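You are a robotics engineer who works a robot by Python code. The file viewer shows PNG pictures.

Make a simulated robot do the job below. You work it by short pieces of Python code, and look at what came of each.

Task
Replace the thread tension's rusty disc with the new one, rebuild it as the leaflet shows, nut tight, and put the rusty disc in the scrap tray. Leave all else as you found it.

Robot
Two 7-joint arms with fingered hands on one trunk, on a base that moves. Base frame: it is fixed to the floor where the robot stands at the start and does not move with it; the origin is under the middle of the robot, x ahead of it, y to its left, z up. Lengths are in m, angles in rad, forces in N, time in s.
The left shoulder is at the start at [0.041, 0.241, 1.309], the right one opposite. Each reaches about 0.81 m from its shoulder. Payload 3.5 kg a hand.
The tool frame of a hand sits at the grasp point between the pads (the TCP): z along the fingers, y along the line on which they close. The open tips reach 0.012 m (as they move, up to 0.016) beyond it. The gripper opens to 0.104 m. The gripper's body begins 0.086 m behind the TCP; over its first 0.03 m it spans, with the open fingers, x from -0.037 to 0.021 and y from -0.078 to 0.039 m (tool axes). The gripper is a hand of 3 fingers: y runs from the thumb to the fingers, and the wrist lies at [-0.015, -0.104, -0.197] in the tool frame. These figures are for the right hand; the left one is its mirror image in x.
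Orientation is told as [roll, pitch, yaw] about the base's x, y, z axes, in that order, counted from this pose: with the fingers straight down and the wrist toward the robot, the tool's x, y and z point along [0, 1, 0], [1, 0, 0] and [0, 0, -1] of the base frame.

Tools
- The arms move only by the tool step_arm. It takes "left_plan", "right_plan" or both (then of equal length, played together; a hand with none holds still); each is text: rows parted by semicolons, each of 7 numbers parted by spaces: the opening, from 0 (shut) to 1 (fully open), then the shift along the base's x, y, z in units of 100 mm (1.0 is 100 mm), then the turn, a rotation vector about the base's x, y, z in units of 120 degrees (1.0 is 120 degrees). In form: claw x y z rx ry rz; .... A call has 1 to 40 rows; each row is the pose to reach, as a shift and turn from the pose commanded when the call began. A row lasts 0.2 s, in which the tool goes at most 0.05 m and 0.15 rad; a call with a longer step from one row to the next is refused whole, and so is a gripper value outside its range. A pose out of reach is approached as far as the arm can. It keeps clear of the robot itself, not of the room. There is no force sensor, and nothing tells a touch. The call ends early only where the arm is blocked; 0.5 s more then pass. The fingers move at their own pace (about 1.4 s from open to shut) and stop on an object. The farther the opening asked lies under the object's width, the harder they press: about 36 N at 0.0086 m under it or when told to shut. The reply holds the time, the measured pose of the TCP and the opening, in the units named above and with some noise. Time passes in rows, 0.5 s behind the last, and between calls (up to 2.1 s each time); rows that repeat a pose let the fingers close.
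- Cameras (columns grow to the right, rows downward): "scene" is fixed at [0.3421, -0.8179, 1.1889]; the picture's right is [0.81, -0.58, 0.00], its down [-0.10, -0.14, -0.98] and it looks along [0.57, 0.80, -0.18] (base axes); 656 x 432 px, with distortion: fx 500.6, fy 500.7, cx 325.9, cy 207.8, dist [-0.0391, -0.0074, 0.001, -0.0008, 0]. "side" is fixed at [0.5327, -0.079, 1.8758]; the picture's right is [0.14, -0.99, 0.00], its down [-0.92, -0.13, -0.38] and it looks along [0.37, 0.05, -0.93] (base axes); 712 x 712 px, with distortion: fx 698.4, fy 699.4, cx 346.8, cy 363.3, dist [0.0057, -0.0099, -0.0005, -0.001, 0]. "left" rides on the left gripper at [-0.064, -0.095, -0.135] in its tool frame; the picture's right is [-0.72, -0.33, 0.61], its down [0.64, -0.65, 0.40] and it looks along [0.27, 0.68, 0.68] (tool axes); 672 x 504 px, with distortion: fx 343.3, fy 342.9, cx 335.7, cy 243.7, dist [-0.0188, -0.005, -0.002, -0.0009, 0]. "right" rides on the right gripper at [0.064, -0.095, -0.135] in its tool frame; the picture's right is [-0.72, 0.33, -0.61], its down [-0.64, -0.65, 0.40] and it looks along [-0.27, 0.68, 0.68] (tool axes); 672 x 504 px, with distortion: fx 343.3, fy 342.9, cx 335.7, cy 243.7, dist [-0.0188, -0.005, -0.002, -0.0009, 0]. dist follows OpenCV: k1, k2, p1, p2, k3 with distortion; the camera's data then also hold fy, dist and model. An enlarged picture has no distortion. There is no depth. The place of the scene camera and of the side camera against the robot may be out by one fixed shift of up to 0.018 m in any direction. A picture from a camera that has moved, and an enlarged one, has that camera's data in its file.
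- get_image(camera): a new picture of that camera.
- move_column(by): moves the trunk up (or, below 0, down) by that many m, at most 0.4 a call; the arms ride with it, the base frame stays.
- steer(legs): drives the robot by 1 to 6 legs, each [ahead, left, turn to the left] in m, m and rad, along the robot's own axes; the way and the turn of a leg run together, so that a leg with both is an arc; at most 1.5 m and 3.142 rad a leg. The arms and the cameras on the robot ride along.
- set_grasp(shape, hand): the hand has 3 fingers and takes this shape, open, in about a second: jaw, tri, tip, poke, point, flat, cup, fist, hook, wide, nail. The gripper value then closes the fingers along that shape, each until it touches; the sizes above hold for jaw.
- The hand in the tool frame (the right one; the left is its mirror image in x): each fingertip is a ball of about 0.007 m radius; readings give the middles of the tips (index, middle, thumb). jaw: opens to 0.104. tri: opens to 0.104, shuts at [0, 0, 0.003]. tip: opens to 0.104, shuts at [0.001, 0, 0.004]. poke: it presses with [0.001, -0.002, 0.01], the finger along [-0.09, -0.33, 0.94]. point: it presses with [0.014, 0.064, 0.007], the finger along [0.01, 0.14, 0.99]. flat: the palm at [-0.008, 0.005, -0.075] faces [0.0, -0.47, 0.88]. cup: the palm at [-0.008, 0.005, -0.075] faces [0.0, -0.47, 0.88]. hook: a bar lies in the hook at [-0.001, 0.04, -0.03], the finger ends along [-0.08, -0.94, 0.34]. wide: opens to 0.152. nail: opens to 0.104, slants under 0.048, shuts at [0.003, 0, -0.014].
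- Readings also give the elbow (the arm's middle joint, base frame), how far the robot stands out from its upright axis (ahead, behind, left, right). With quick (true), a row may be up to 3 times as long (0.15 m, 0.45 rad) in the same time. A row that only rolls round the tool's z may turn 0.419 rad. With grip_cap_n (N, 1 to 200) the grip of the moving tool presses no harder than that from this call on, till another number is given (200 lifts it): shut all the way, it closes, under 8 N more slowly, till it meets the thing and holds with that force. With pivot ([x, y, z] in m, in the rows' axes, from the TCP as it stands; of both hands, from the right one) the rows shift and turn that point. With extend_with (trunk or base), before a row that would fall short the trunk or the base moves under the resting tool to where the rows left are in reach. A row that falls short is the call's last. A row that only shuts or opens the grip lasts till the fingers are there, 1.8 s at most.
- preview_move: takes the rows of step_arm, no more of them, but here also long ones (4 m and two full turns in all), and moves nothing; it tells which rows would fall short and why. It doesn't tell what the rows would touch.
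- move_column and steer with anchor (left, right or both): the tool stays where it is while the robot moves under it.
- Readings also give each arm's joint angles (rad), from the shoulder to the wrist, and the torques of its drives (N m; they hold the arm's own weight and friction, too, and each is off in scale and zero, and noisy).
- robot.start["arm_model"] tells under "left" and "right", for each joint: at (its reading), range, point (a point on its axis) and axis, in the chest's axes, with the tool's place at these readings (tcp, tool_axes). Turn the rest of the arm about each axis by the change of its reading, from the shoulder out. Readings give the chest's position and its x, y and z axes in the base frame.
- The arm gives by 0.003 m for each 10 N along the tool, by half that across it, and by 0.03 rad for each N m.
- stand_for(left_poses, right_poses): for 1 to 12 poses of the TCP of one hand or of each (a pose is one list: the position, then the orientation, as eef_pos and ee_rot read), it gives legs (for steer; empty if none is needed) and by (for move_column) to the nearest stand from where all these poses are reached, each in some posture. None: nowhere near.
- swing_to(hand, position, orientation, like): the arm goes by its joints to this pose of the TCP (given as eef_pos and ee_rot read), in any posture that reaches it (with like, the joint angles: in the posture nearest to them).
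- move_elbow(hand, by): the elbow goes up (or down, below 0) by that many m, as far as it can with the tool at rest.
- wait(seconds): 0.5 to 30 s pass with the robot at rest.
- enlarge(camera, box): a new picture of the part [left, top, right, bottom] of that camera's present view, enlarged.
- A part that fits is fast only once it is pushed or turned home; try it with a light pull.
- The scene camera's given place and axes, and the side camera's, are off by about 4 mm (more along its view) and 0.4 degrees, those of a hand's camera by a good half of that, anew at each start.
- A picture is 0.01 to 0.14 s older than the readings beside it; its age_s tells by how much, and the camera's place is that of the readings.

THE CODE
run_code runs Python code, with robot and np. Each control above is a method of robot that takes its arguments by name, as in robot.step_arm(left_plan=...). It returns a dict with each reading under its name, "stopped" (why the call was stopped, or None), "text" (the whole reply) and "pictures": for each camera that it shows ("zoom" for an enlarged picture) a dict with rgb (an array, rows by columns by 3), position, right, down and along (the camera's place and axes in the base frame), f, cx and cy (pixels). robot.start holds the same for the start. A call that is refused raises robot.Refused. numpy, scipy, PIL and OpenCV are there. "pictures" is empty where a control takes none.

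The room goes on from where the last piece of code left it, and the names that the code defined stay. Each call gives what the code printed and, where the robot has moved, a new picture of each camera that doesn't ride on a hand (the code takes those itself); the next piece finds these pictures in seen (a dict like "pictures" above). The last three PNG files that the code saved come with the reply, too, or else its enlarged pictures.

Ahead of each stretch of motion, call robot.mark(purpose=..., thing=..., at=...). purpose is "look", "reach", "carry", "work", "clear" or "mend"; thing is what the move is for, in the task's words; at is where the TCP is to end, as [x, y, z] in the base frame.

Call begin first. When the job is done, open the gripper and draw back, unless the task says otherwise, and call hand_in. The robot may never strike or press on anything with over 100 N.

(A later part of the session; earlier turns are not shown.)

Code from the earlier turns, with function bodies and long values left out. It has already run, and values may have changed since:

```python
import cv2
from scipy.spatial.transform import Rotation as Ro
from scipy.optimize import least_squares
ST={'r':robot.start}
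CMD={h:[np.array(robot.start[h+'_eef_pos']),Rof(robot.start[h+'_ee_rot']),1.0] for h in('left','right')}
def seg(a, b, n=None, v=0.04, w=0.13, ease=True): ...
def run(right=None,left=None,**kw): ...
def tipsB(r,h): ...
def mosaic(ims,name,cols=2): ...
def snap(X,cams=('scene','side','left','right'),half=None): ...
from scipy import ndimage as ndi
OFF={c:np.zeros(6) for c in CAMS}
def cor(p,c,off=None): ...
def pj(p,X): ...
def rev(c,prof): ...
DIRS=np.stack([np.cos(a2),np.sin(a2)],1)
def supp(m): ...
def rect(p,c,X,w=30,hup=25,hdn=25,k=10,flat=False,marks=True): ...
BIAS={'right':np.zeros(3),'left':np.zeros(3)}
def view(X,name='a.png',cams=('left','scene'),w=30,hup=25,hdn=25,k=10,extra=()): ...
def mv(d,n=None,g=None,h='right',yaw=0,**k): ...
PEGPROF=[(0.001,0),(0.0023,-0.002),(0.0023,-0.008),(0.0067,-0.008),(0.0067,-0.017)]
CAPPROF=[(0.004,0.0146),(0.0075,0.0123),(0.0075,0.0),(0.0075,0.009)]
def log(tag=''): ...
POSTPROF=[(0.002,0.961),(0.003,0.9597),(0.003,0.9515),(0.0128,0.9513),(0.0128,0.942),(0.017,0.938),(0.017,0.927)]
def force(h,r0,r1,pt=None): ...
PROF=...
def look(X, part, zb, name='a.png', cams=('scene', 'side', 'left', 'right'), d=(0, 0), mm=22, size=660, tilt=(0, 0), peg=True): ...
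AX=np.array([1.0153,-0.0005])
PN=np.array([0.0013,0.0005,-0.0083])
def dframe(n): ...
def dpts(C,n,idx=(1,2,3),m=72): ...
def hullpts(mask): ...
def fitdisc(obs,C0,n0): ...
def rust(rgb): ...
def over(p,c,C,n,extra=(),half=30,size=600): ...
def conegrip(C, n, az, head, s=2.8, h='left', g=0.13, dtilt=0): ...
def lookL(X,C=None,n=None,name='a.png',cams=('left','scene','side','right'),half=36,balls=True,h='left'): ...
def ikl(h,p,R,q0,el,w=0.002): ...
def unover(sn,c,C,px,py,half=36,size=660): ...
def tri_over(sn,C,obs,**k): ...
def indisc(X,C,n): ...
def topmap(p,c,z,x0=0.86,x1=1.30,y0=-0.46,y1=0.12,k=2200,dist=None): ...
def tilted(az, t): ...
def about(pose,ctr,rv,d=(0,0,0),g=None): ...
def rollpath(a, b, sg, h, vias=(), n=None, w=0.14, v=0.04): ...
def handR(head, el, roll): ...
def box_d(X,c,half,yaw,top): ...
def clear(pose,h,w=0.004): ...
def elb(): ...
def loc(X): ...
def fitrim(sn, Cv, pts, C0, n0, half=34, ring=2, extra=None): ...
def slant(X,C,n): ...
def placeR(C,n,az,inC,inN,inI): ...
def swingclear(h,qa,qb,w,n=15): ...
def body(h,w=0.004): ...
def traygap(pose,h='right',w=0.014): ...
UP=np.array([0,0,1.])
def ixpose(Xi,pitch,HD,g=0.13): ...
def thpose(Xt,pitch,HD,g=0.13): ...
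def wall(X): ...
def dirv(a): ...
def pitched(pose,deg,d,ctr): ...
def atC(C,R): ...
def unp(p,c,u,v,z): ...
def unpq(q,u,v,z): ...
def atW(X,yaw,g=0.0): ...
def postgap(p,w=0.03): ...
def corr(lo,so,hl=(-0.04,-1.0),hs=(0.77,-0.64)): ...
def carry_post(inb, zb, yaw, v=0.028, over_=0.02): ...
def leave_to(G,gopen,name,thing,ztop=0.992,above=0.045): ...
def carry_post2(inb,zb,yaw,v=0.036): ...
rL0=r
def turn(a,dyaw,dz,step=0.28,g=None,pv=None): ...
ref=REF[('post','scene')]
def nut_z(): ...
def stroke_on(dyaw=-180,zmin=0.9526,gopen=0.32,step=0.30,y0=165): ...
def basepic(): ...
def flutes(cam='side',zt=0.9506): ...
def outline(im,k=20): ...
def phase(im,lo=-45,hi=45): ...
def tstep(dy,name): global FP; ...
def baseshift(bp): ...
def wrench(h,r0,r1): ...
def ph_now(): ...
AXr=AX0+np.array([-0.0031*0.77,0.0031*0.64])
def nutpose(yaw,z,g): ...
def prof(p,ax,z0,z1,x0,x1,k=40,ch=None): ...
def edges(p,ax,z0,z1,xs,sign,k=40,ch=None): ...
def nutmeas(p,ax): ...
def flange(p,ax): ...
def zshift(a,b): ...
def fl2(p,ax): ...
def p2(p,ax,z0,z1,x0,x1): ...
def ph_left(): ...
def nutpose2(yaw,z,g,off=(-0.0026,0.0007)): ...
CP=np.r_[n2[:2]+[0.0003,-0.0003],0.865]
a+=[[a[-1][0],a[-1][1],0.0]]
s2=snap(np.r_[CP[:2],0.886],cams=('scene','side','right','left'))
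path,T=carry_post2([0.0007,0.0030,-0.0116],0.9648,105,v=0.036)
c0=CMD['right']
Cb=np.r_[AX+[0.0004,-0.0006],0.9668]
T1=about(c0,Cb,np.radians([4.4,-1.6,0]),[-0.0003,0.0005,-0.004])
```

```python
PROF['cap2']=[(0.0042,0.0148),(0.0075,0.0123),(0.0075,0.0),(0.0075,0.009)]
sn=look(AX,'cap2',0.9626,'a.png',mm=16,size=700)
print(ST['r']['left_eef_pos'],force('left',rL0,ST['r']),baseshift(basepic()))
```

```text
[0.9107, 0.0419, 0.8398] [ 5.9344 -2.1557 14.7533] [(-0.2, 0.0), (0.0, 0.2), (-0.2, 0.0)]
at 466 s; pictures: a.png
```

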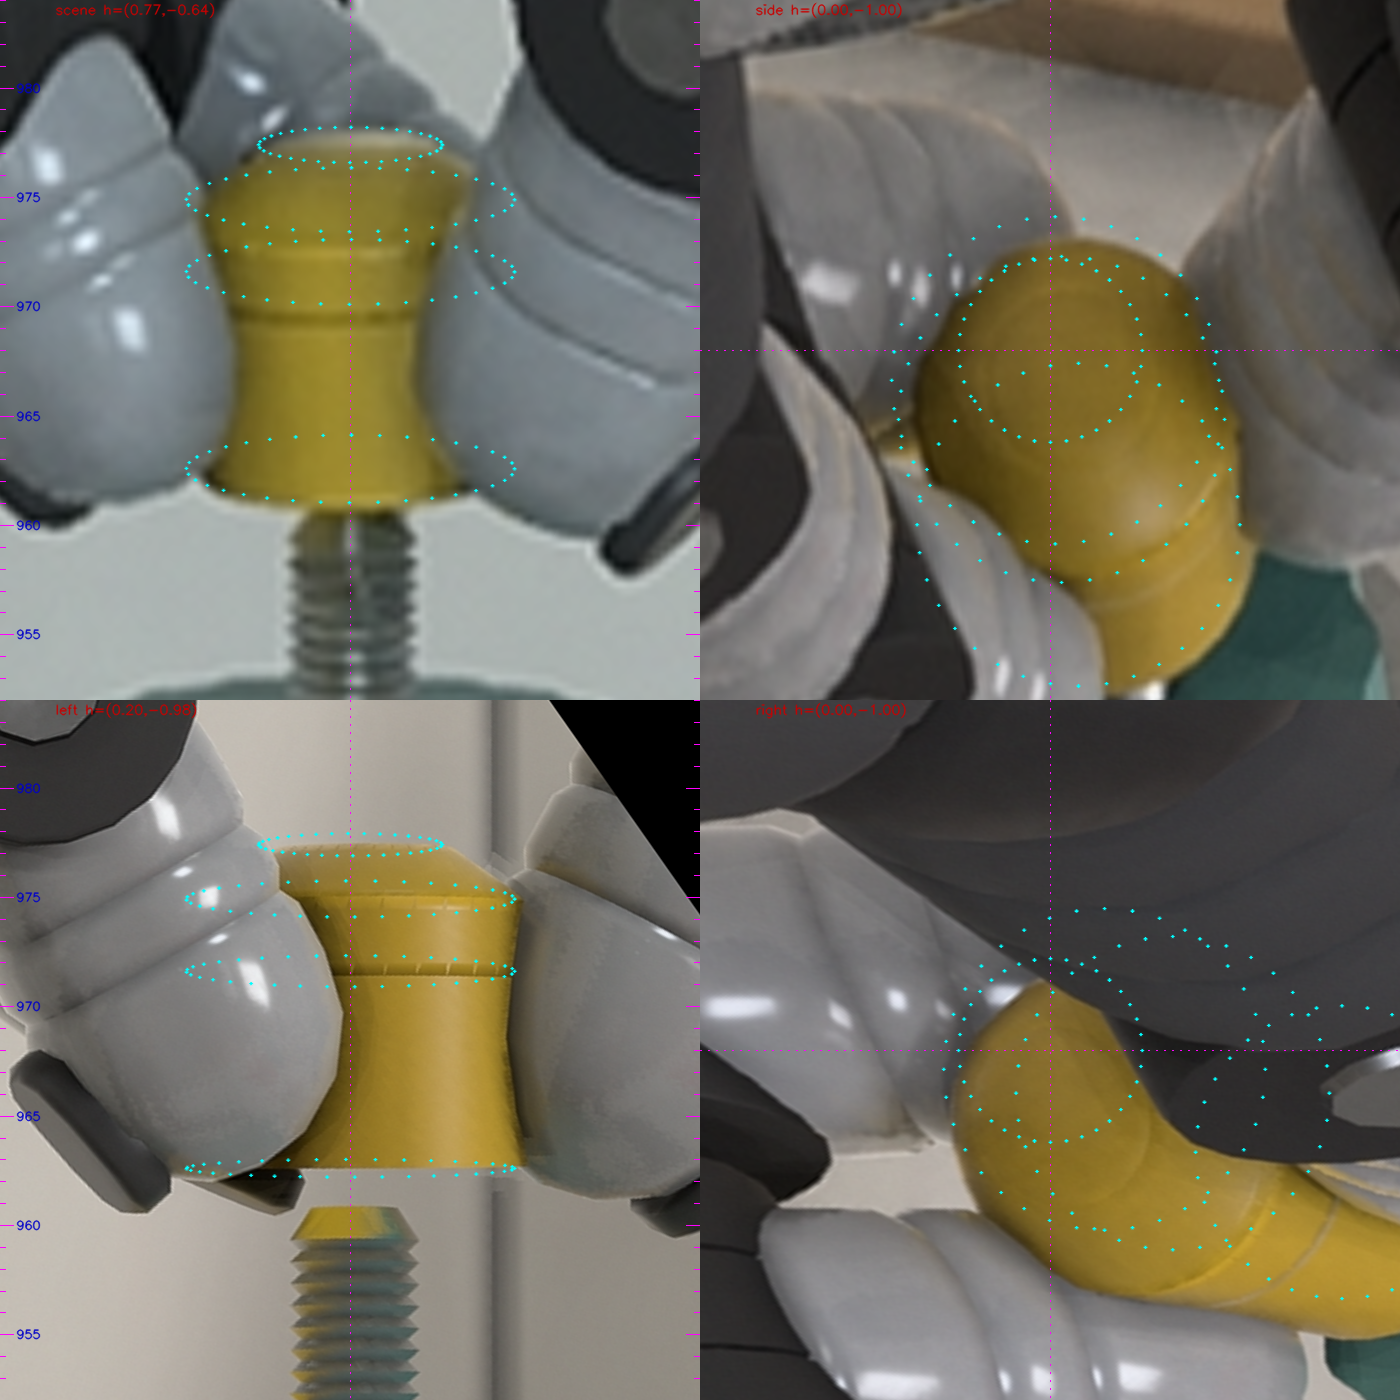

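```python
rH=ST['r']
a=mv([0.0009,0.0002,-0.0006],n=1);a+=seg(a[-1],[a[-1][0]-UP*0.0064,a[-1][1],0.0],n=3)
r=run(right=a);log('on');print(force('right',rH,r))
sv=view(np.r_[AX,0.960],'a.png',cams=('left','scene'),w=20,hup=18,hdn=14,k=17)
```

```text
on t=467.2 pos [1.0153, -0.0032, 0.9652] yaw 105.1 meas-cmd [-1.   0.3  0. ] rot [-0. -2. -0.] w 4.8 tips [[8.5, 9.8, 4.2], [-9.0, 6.8, 3.7], [-0.1, -9.7, 3.2]] tq [14.25, 1.58, 5.94, 0.3, 0.1, 0.79, -0.08]
[-1.5938  0.3855 -0.6043]
at 467 s; pictures: scene, side, a.png
```

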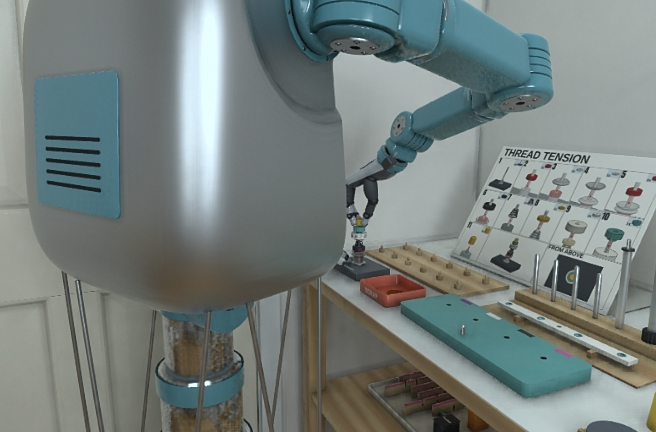

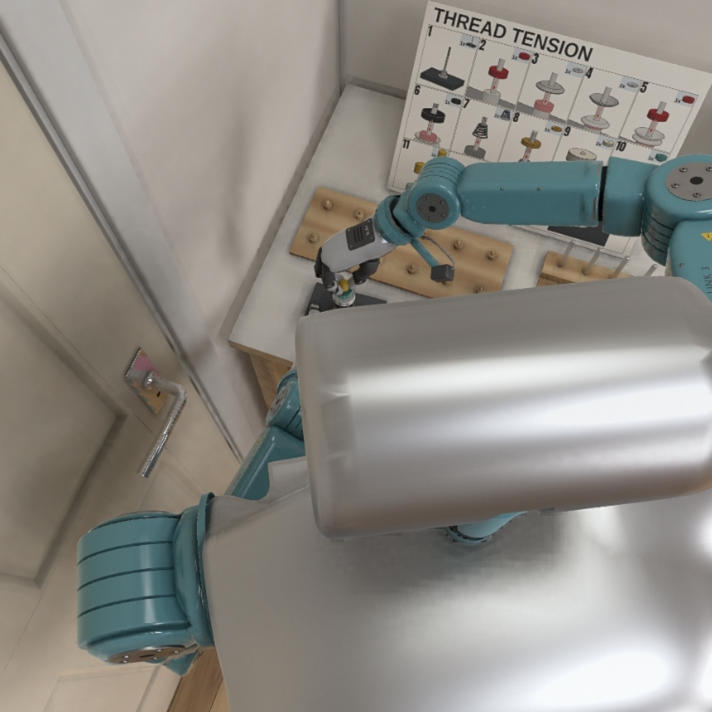

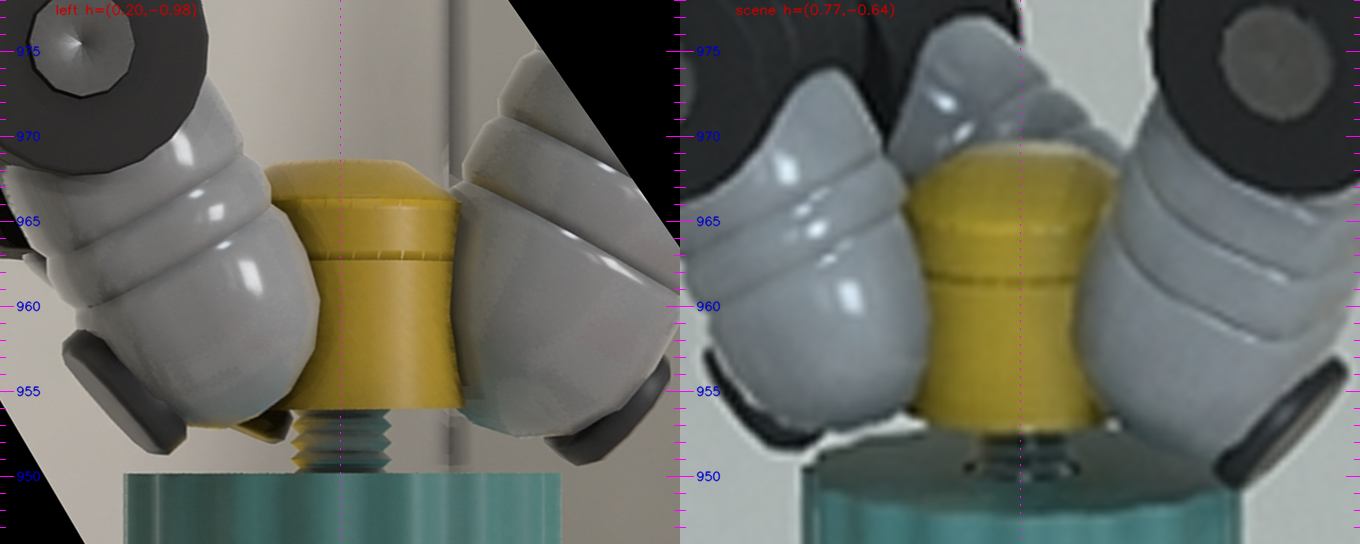

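```python
X=np.r_[AX,0.955]
sn=view(X,'a.png',cams=('left','scene','right'),w=30,hup=25,hdn=25,k=10)
mosaic([rect(ref,'scene',np.r_[AXr,0.955],30,25,25,10),rect(sn['scene'],'scene',X,30,25,25,10)],'b.png',2)
print(force('right',rH,ST['r']))
```

```text
[-1.5938  0.3855 -0.6043]
at 467 s; pictures: a.png, b.png
```

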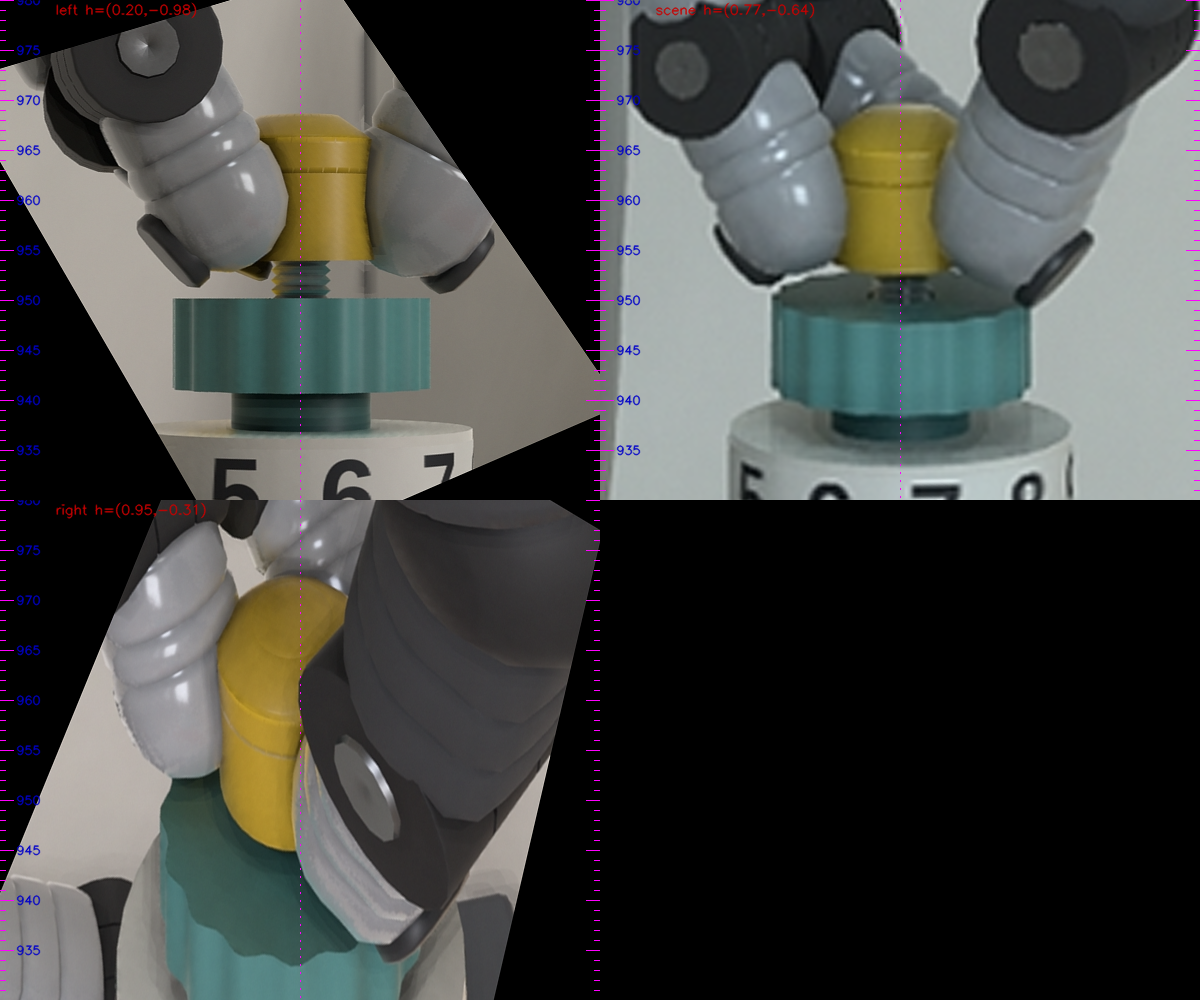

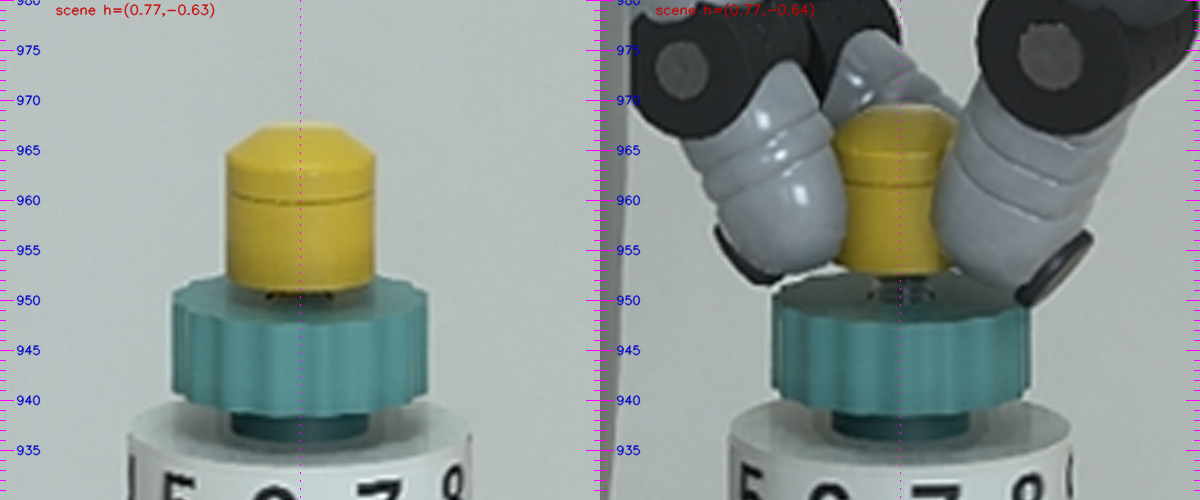

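```python
robot.mark(purpose='work',thing='cap',at=(CMD['right'][0]+[0,0,-0.0025]).tolist())
r=run(right=mv([0,0,-0.0025],n=2));log('press1')
print(force('right',rH,r))
sn=view(X,'a.png',cams=('left','scene'),w=30,hup=25,hdn=25,k=10)
```

```text
press1 t=468.3 pos [1.0171, -0.0033, 0.9626] yaw 105.1 meas-cmd [ 0.8  0.2 -0.1] rot [-0. -2. -0.] w 3.2 tips [[9.1, 8.5, 4.1], [-10.2, 4.1, 2.0], [-0.8, -7.6, 1.4]] tq [13.61, 0.26, 5.07, 0.67, -0.11, 1.0, -0.06]
[-1.524  -2.695   3.1339]
at 468 s; pictures: scene, side, a.png
```

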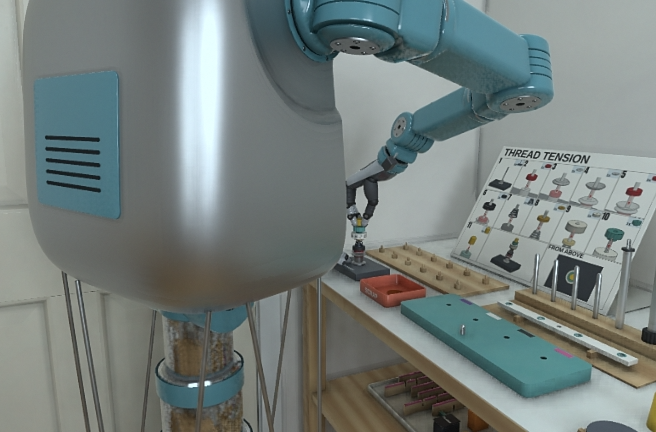

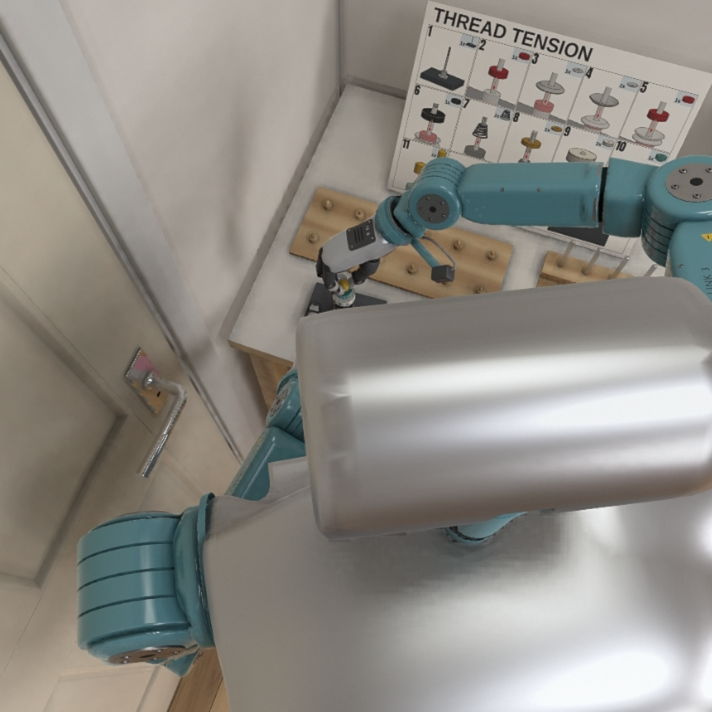

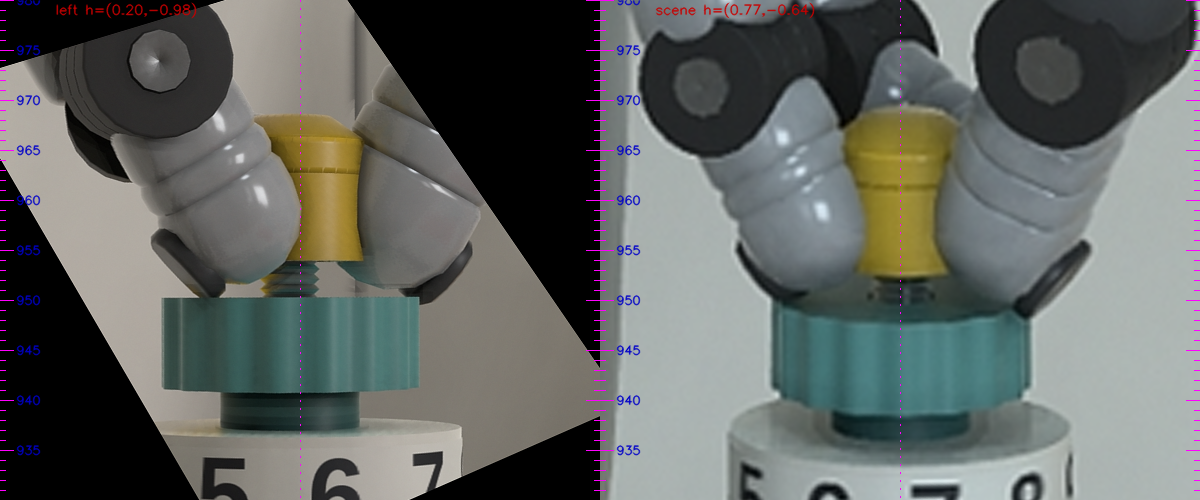

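```python
pP=np.array([1.0150,-0.0022,0.982])
robot.mark(purpose='work',thing='cap',at=pP.tolist())
p0,R0,_=CMD['right']
rows=[[p0+[0,0,0.001],R0,0.2],[p0+[0,0,0.003],R0,0.2]]
rows+=seg(rows[-1],[pP,R0,0.2],n=2)
rows+=[[pP,R0,0.0]]
r=run(right=rows,grip_cap_n=25);log('above')
rP=r
X=np.r_[AX,0.962]
sn=view(X,'a.png',cams=('left','scene'),w=30,hup=25,hdn=25,k=10)
```

```text
above t=470.9 pos [1.0148, -0.0013, 0.9828] yaw 105.1 meas-cmd [-0.2  0.9  0.8] rot [-0. -3. -0.] w 0.0 tips [[8.4, 1.8, 3.4], [-8.3, 2.7, 3.5], [0.1, -3.6, 2.7]] tq [13.93, 0.41, 5.72, 0.89, 0.32, 0.69, 0.01]
at 471 s; pictures: scene, side, a.png
```

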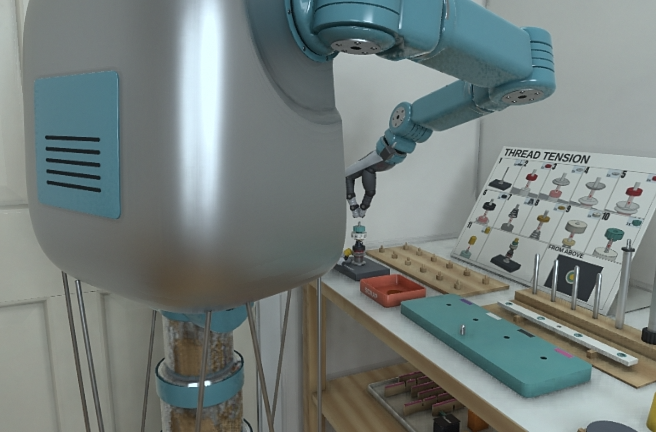

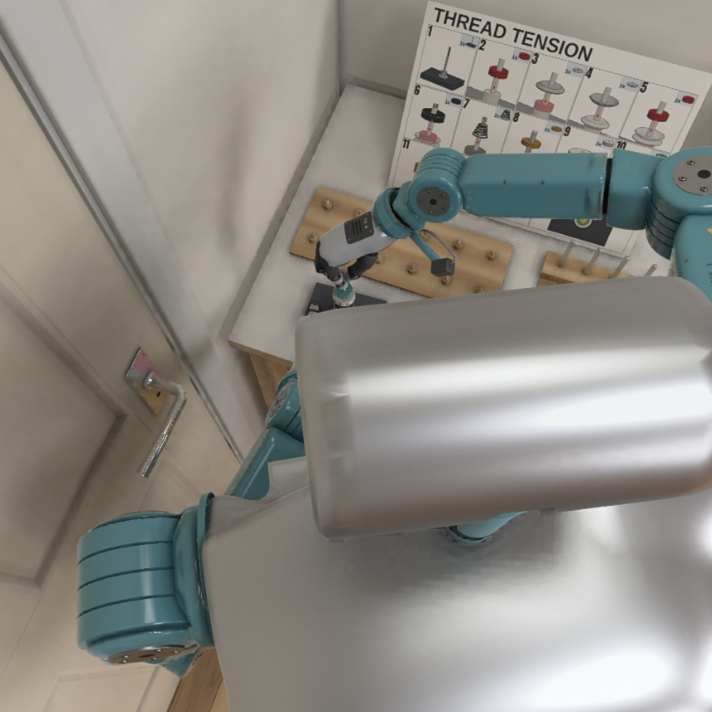

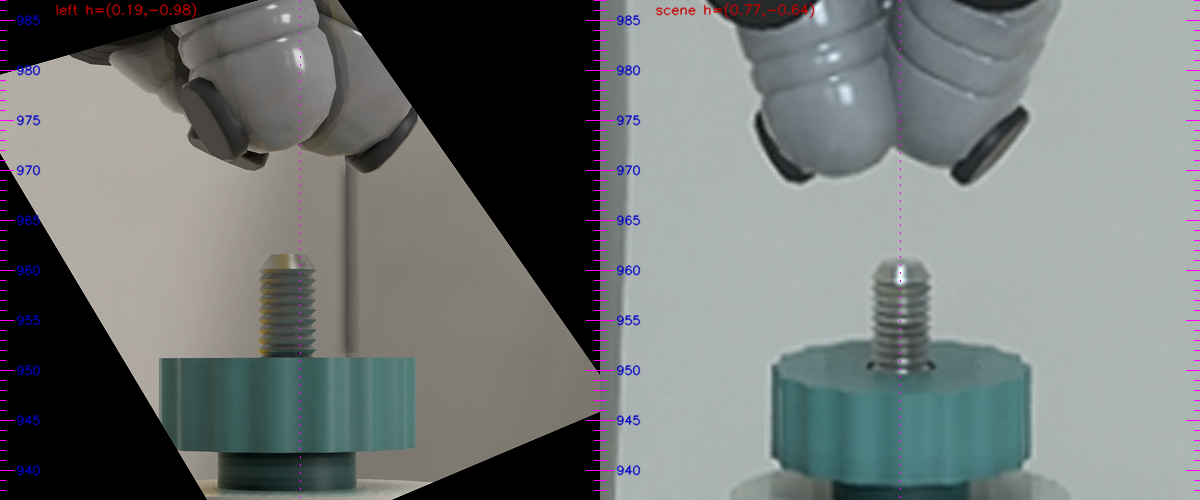

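```python
from PIL import Image
P={}
for c in('left','right'):
    P[c]=robot.get_image(camera=c)['pictures'][c]
Image.fromarray(np.hstack([P['left']['rgb'],P['right']['rgb']])).save('a.png')
z=robot.enlarge(camera='scene',box=[310,170,450,310])['pictures']['zoom'];Image.fromarray(z['rgb']).save('b.png')
z2=robot.enlarge(camera='side',box=[230,170,430,370])['pictures']['zoom'];Image.fromarray(z2['rgb']).save('c.png')
```

```text
at 471 s; pictures: a.png, b.png, c.png
```

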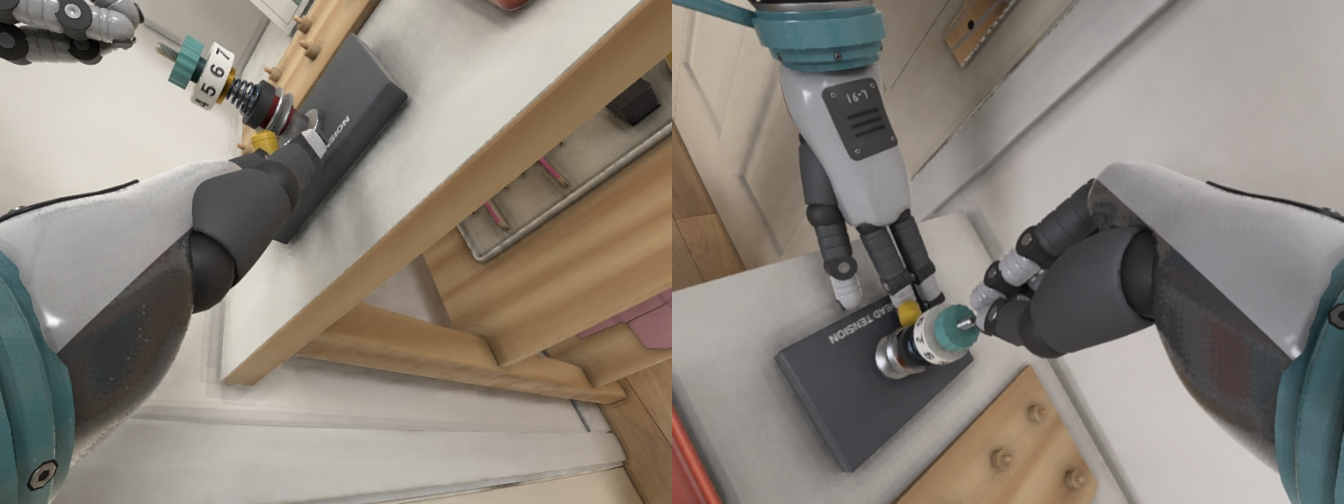

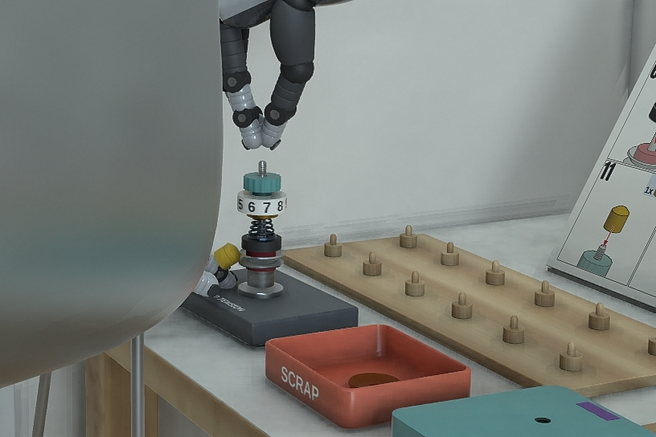

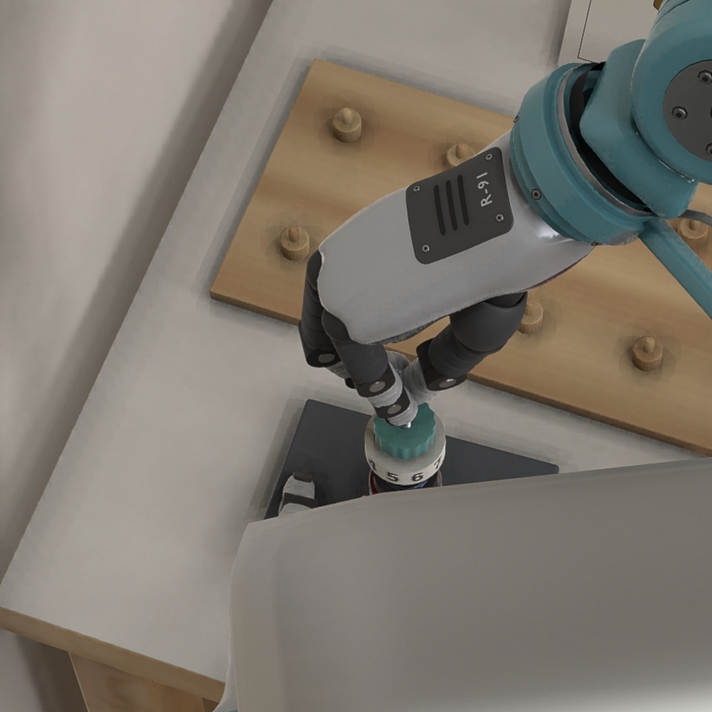

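```python
Zs={}
Zs['left']=robot.enlarge(camera='left',box=[210,90,340,190])['pictures']['zoom']
Zs['right']=robot.enlarge(camera='right',box=[170,260,300,360])['pictures']['zoom']
Zs['scene']=robot.enlarge(camera='scene',box=[330,220,400,280])['pictures']['zoom']
for c,n in zip(Zs,'abc'):
    Image.fromarray(Zs[c]['rgb']).resize((Zs[c]['rgb'].shape[1]*3//2,Zs[c]['rgb'].shape[0]*3//2),Image.BICUBIC).save(n+'.png');print(c,{k:v for k,v in Zs[c].items() if k!='rgb'},Zs[c]['rgb'].shape)
```

```text
left {'position': array([ 0.8016, -0.0435,  0.9507]), 'right': array([-0.2722, -0.5613, -0.7817]), 'down': array([-0.5989,  0.7345, -0.319 ]), 'along': array([ 0.7532,  0.3813, -0.536 ]), 'f': 1725.1, 'cx': 641.8, 'cy': 775.4, 'age_s': 0.125} (506, 672, 3)
right {'position': array([ 0.9731, -0.1195,  1.1077]), 'right': array([0.5893, 0.4525, 0.6695]), 'down': array([ 0.8014, -0.4324, -0.4132]), 'along': array([ 0.1026,  0.7799, -0.6174]), 'f': 1714.6, 'cx': 841.7, 'cy': -81.9, 'age_s': 0.121} (506, 672, 3)
scene {'position': array([ 0.3421, -0.8179,  1.1889]), 'right': array([ 0.8121, -0.5836,  0.    ]), 'down': array([-0.1035, -0.144 , -0.9841]), 'along': array([ 0.5743,  0.7992, -0.1773]), 'f': 3643.9, 'cx': 42.7, 'cy': -89.1, 'age_s': 0.123} (437, 656, 3)
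at 471 s; pictures: a.png, b.png, c.png
```

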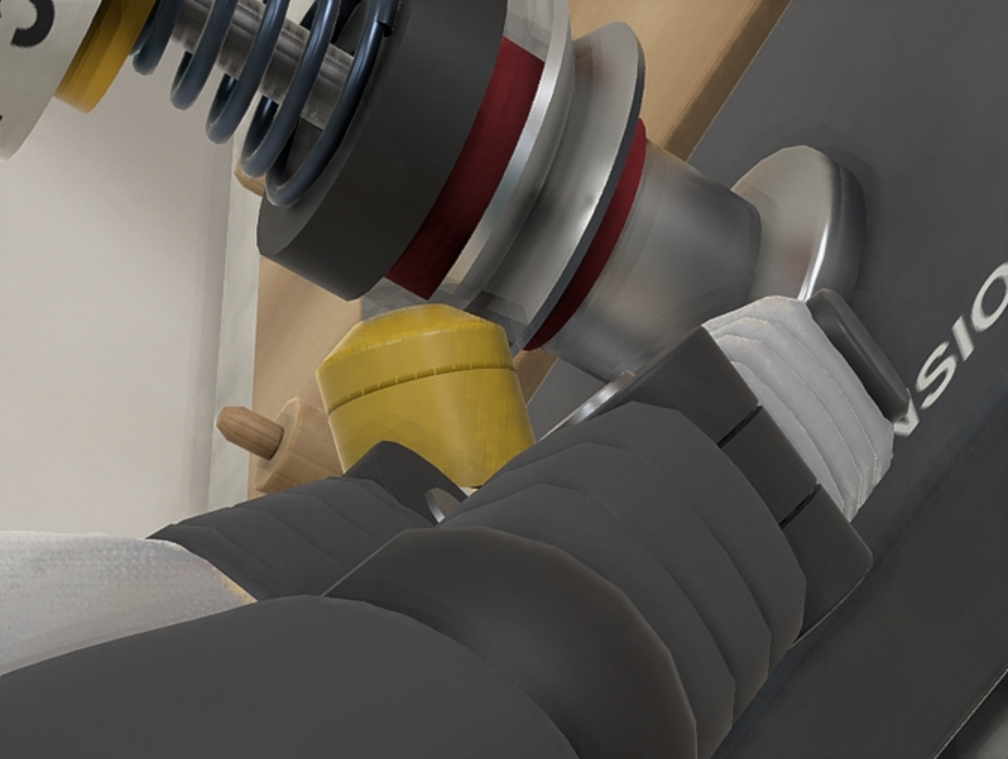

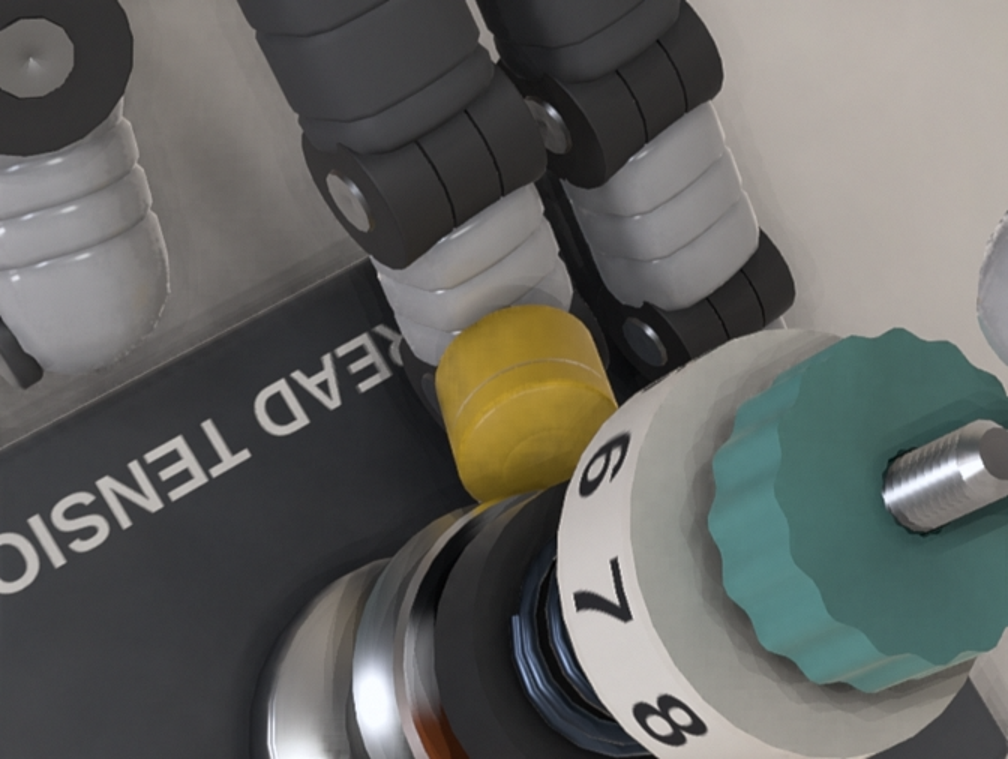

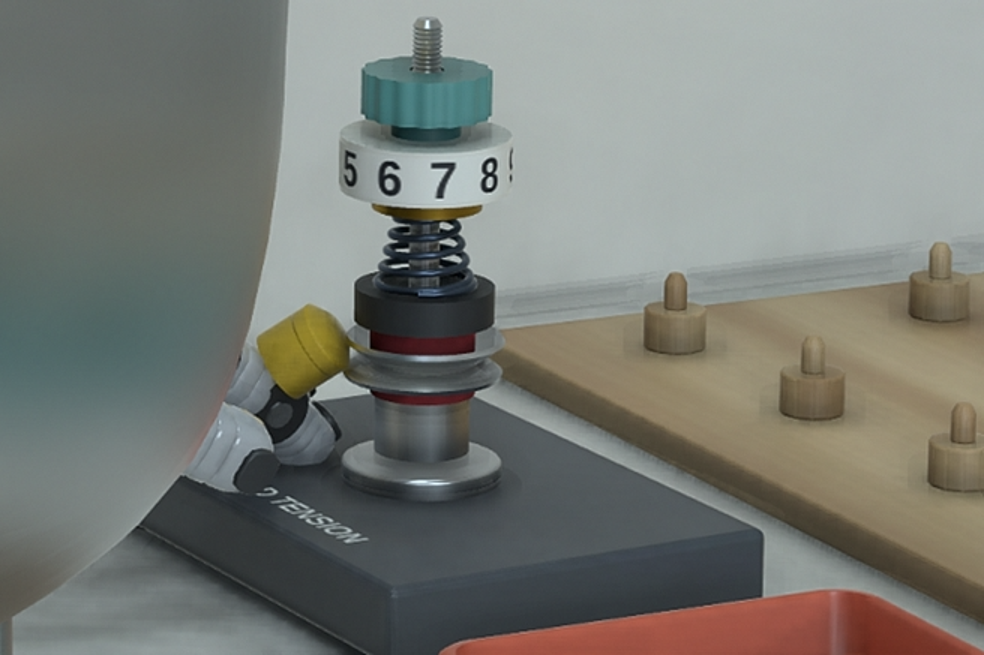

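```python
print(CAPPROF,PN,BIAS,PEGPROF,POSTPROF)
print(OFF)
def yel(p):
    im=p['rgb'].astype(float);m=(im[...,0]-im[...,2]>0.45*im[...,0])&(im[...,1]>0.72*im[...,0])&(im[...,0]>55)
    m=ndi.binary_opening(m,iterations=2);lab,n=ndi.label(m);k=np.argmax(ndi.sum(m,lab,range(1,n+1)))+1
    return ndi.binary_fill_holes(lab==k)
MK={c:yel(Zs[c]) for c in Zs}
ims=[]
for c in Zs:
    im=Zs[c]['rgb'].copy();im[MK[c]^ndi.binary_erosion(MK[c])]=(255,0,255);ims.append(im)
mosaic(ims,'a.png',2)
print(tipsB(ST['r'],'left'))
```

```text
[(0.004, 0.0146), (0.0075, 0.0123), (0.0075, 0.0), (0.0075, 0.009)] [ 0.0013  0.0005 -0.0083] {'right': array([0.001 , 0.0008, 0.0008]), 'left': array([0., 0., 0.])} [(0.001, 0), (0.0023, -0.002), (0.0023, -0.008), (0.0067, -0.008), (0.0067, -0.017)] [(0.002, 0.961), (0.003, 0.9597), (0.003, 0.9515), (0.0128, 0.9513), (0.0128, 0.942), (0.017, 0.938), (0.017, 0.927)]
{'scene': array([-0.0032,  0.0076, -0.0004,  0.0003,  0.001 , -0.    ]), 'side': array([-0.0007,  0.007 ,  0.0075, -0.0018, -0.0029,  0.0011]), 'left': array([-0.0004,  0.0014, -0.0013, -0.0028,  0.0001,  0.001 ]), 'right': array([-0.0009,  0.0004, -0.0026,  0.0015,  0.0007,  0.0013])}
[[ 1.0023  0.022   0.8691]
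 [ 1.0134  0.0453  0.8706]
 [ 0.9612 -0.0092  0.8821]]
at 471 s; pictures: a.png
```

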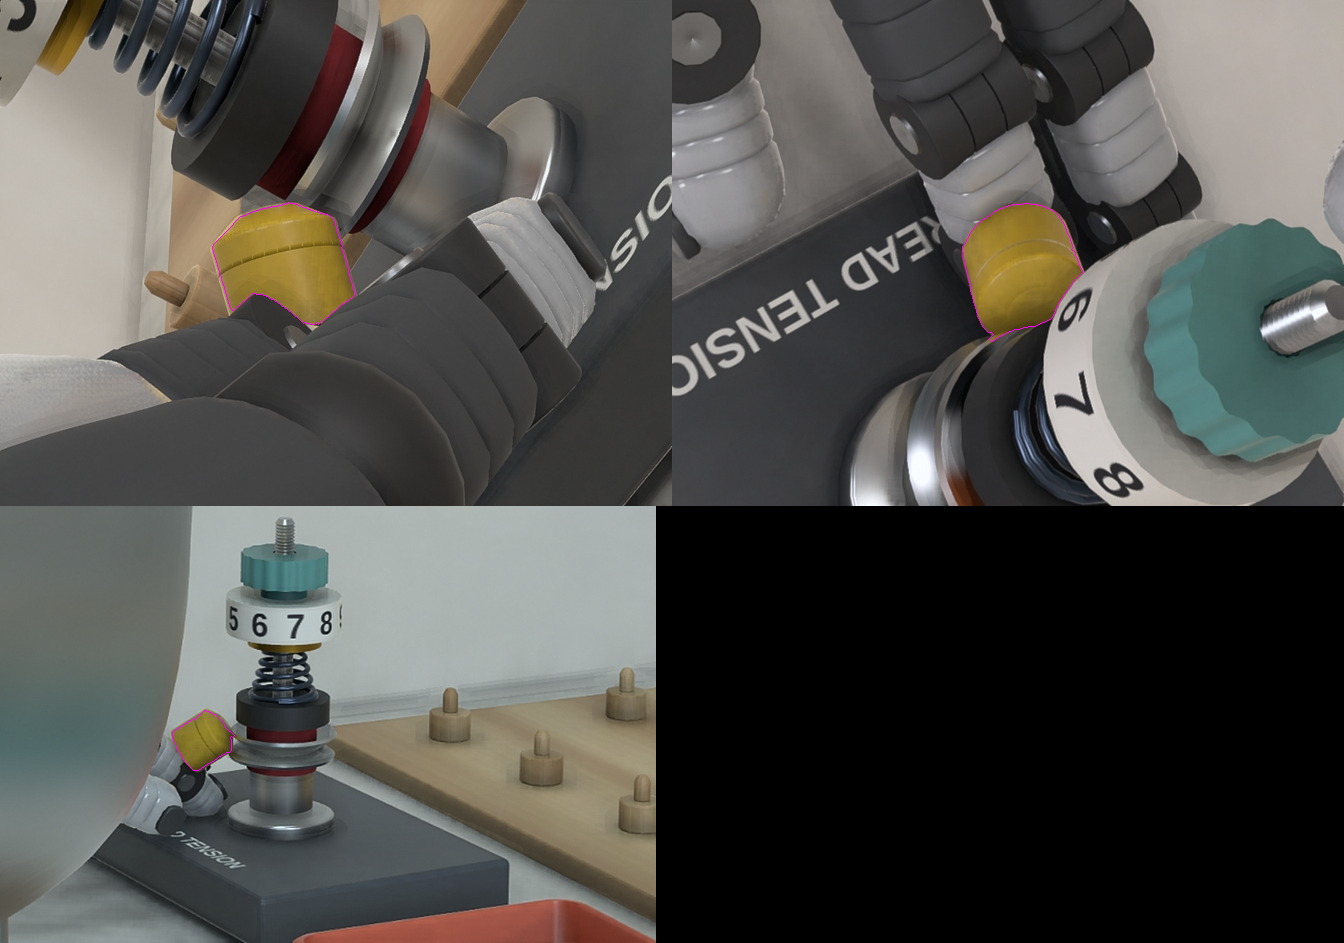

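```python
def capm(c,az,tl,prof=((0.004,0.0146),(0.0075,0.0123),(0.0075,0.0),(0.0075,0.009))):
    a=np.array([np.sin(tl)*np.cos(az),np.sin(tl)*np.sin(az),np.cos(tl)])
    Rt=Ro.from_rotvec(np.array([-np.sin(az),np.cos(az),0])*tl).as_matrix()
    return np.array(c)+(rev([0,0,0],prof)-[0,0,0.0073])@Rt.T,a
ang=np.degrees(np.arctan2(DIRS[:,1],DIRS[:,0]))%360
valid={'left':~((ang>15)&(ang<160)),'right':~((ang>15)&(ang<125)),'scene':np.ones(len(ang),bool)}
SP={c:supp(MK[c]) for c in MK}
def res(x):
    pts,a=capm(x[:3],x[3],x[4]);o=[]
    for i,c in enumerate(('left','right','scene')):
        q=cor(Zs[c],c);sc=((x[:3]-q['position'])@q['along'])/q['f']*1000
        uv=pj(q,pts)+x[5+2*i:7+2*i]/sc
        o.append((((uv@DIRS.T).max(0)-SP[c])*sc)[valid[c]])
    return np.r_[np.concatenate(o),x[5:]*0.3]
s=least_squares(res,np.r_[0.995,0.017,0.89,-1,0.9,np.zeros(6)],x_scale=[.001]*3+[.05]*2+[1]*6,loss='soft_l1',f_scale=0.2)
xc=s.x;print(xc[:3].round(4),np.degrees(xc[3:5]).round(1),xc[5:].round(2),np.sqrt(np.mean(s.fun**2)))
pts,ac=capm(xc[:3],xc[3],xc[4]);print(ac, xc[:2]-AX,np.linalg.norm(xc[:2]-AX))
ims=[]
for i,c in enumerate(('left','right','scene')):
    q=cor(Zs[c],c);sc=((xc[:3]-q['position'])@q['along'])/q['f']*1000
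    im=np.ascontiguousarray(Zs[c]['rgb']).copy()
    for t in (pj(q,pts)+xc[5+2*i:7+2*i]/sc)[::2]: cv2.circle(im,(int(t[0]*16),int(t[1]*16)),12,(255,0,255),-1,cv2.LINE_AA,4)
    for t in pj(q,rev(np.r_[AX,0],POSTPROF))[::2]: cv2.circle(im,(int(t[0]*16),int(t[1]*16)),12,(0,255,255),-1,cv2.LINE_AA,4)
    for t in pj(q,tipsB(ST['r'],'left')): cv2.circle(im,(int(t[0]*16),int(t[1]*16)),int(7/sc*16),(0,255,0),1,cv2.LINE_AA,4)
    ims.append(im)
mosaic(ims,'a.png',2)
sn=view(np.r_[AX,0.9],'b.png',cams=('scene',),w=60,hup=70,hdn=45,k=8)
```

```text
[0.9982 0.0148 0.8926] [-51.3  55.2] [-1.5  -0.29 -1.69 -0.26 -0.06  0.06] 0.3758019235474855
[ 0.513  -0.6412  0.5707] [-0.0171  0.0153] 0.02291365428045536
at 471 s; pictures: a.png, b.png
```

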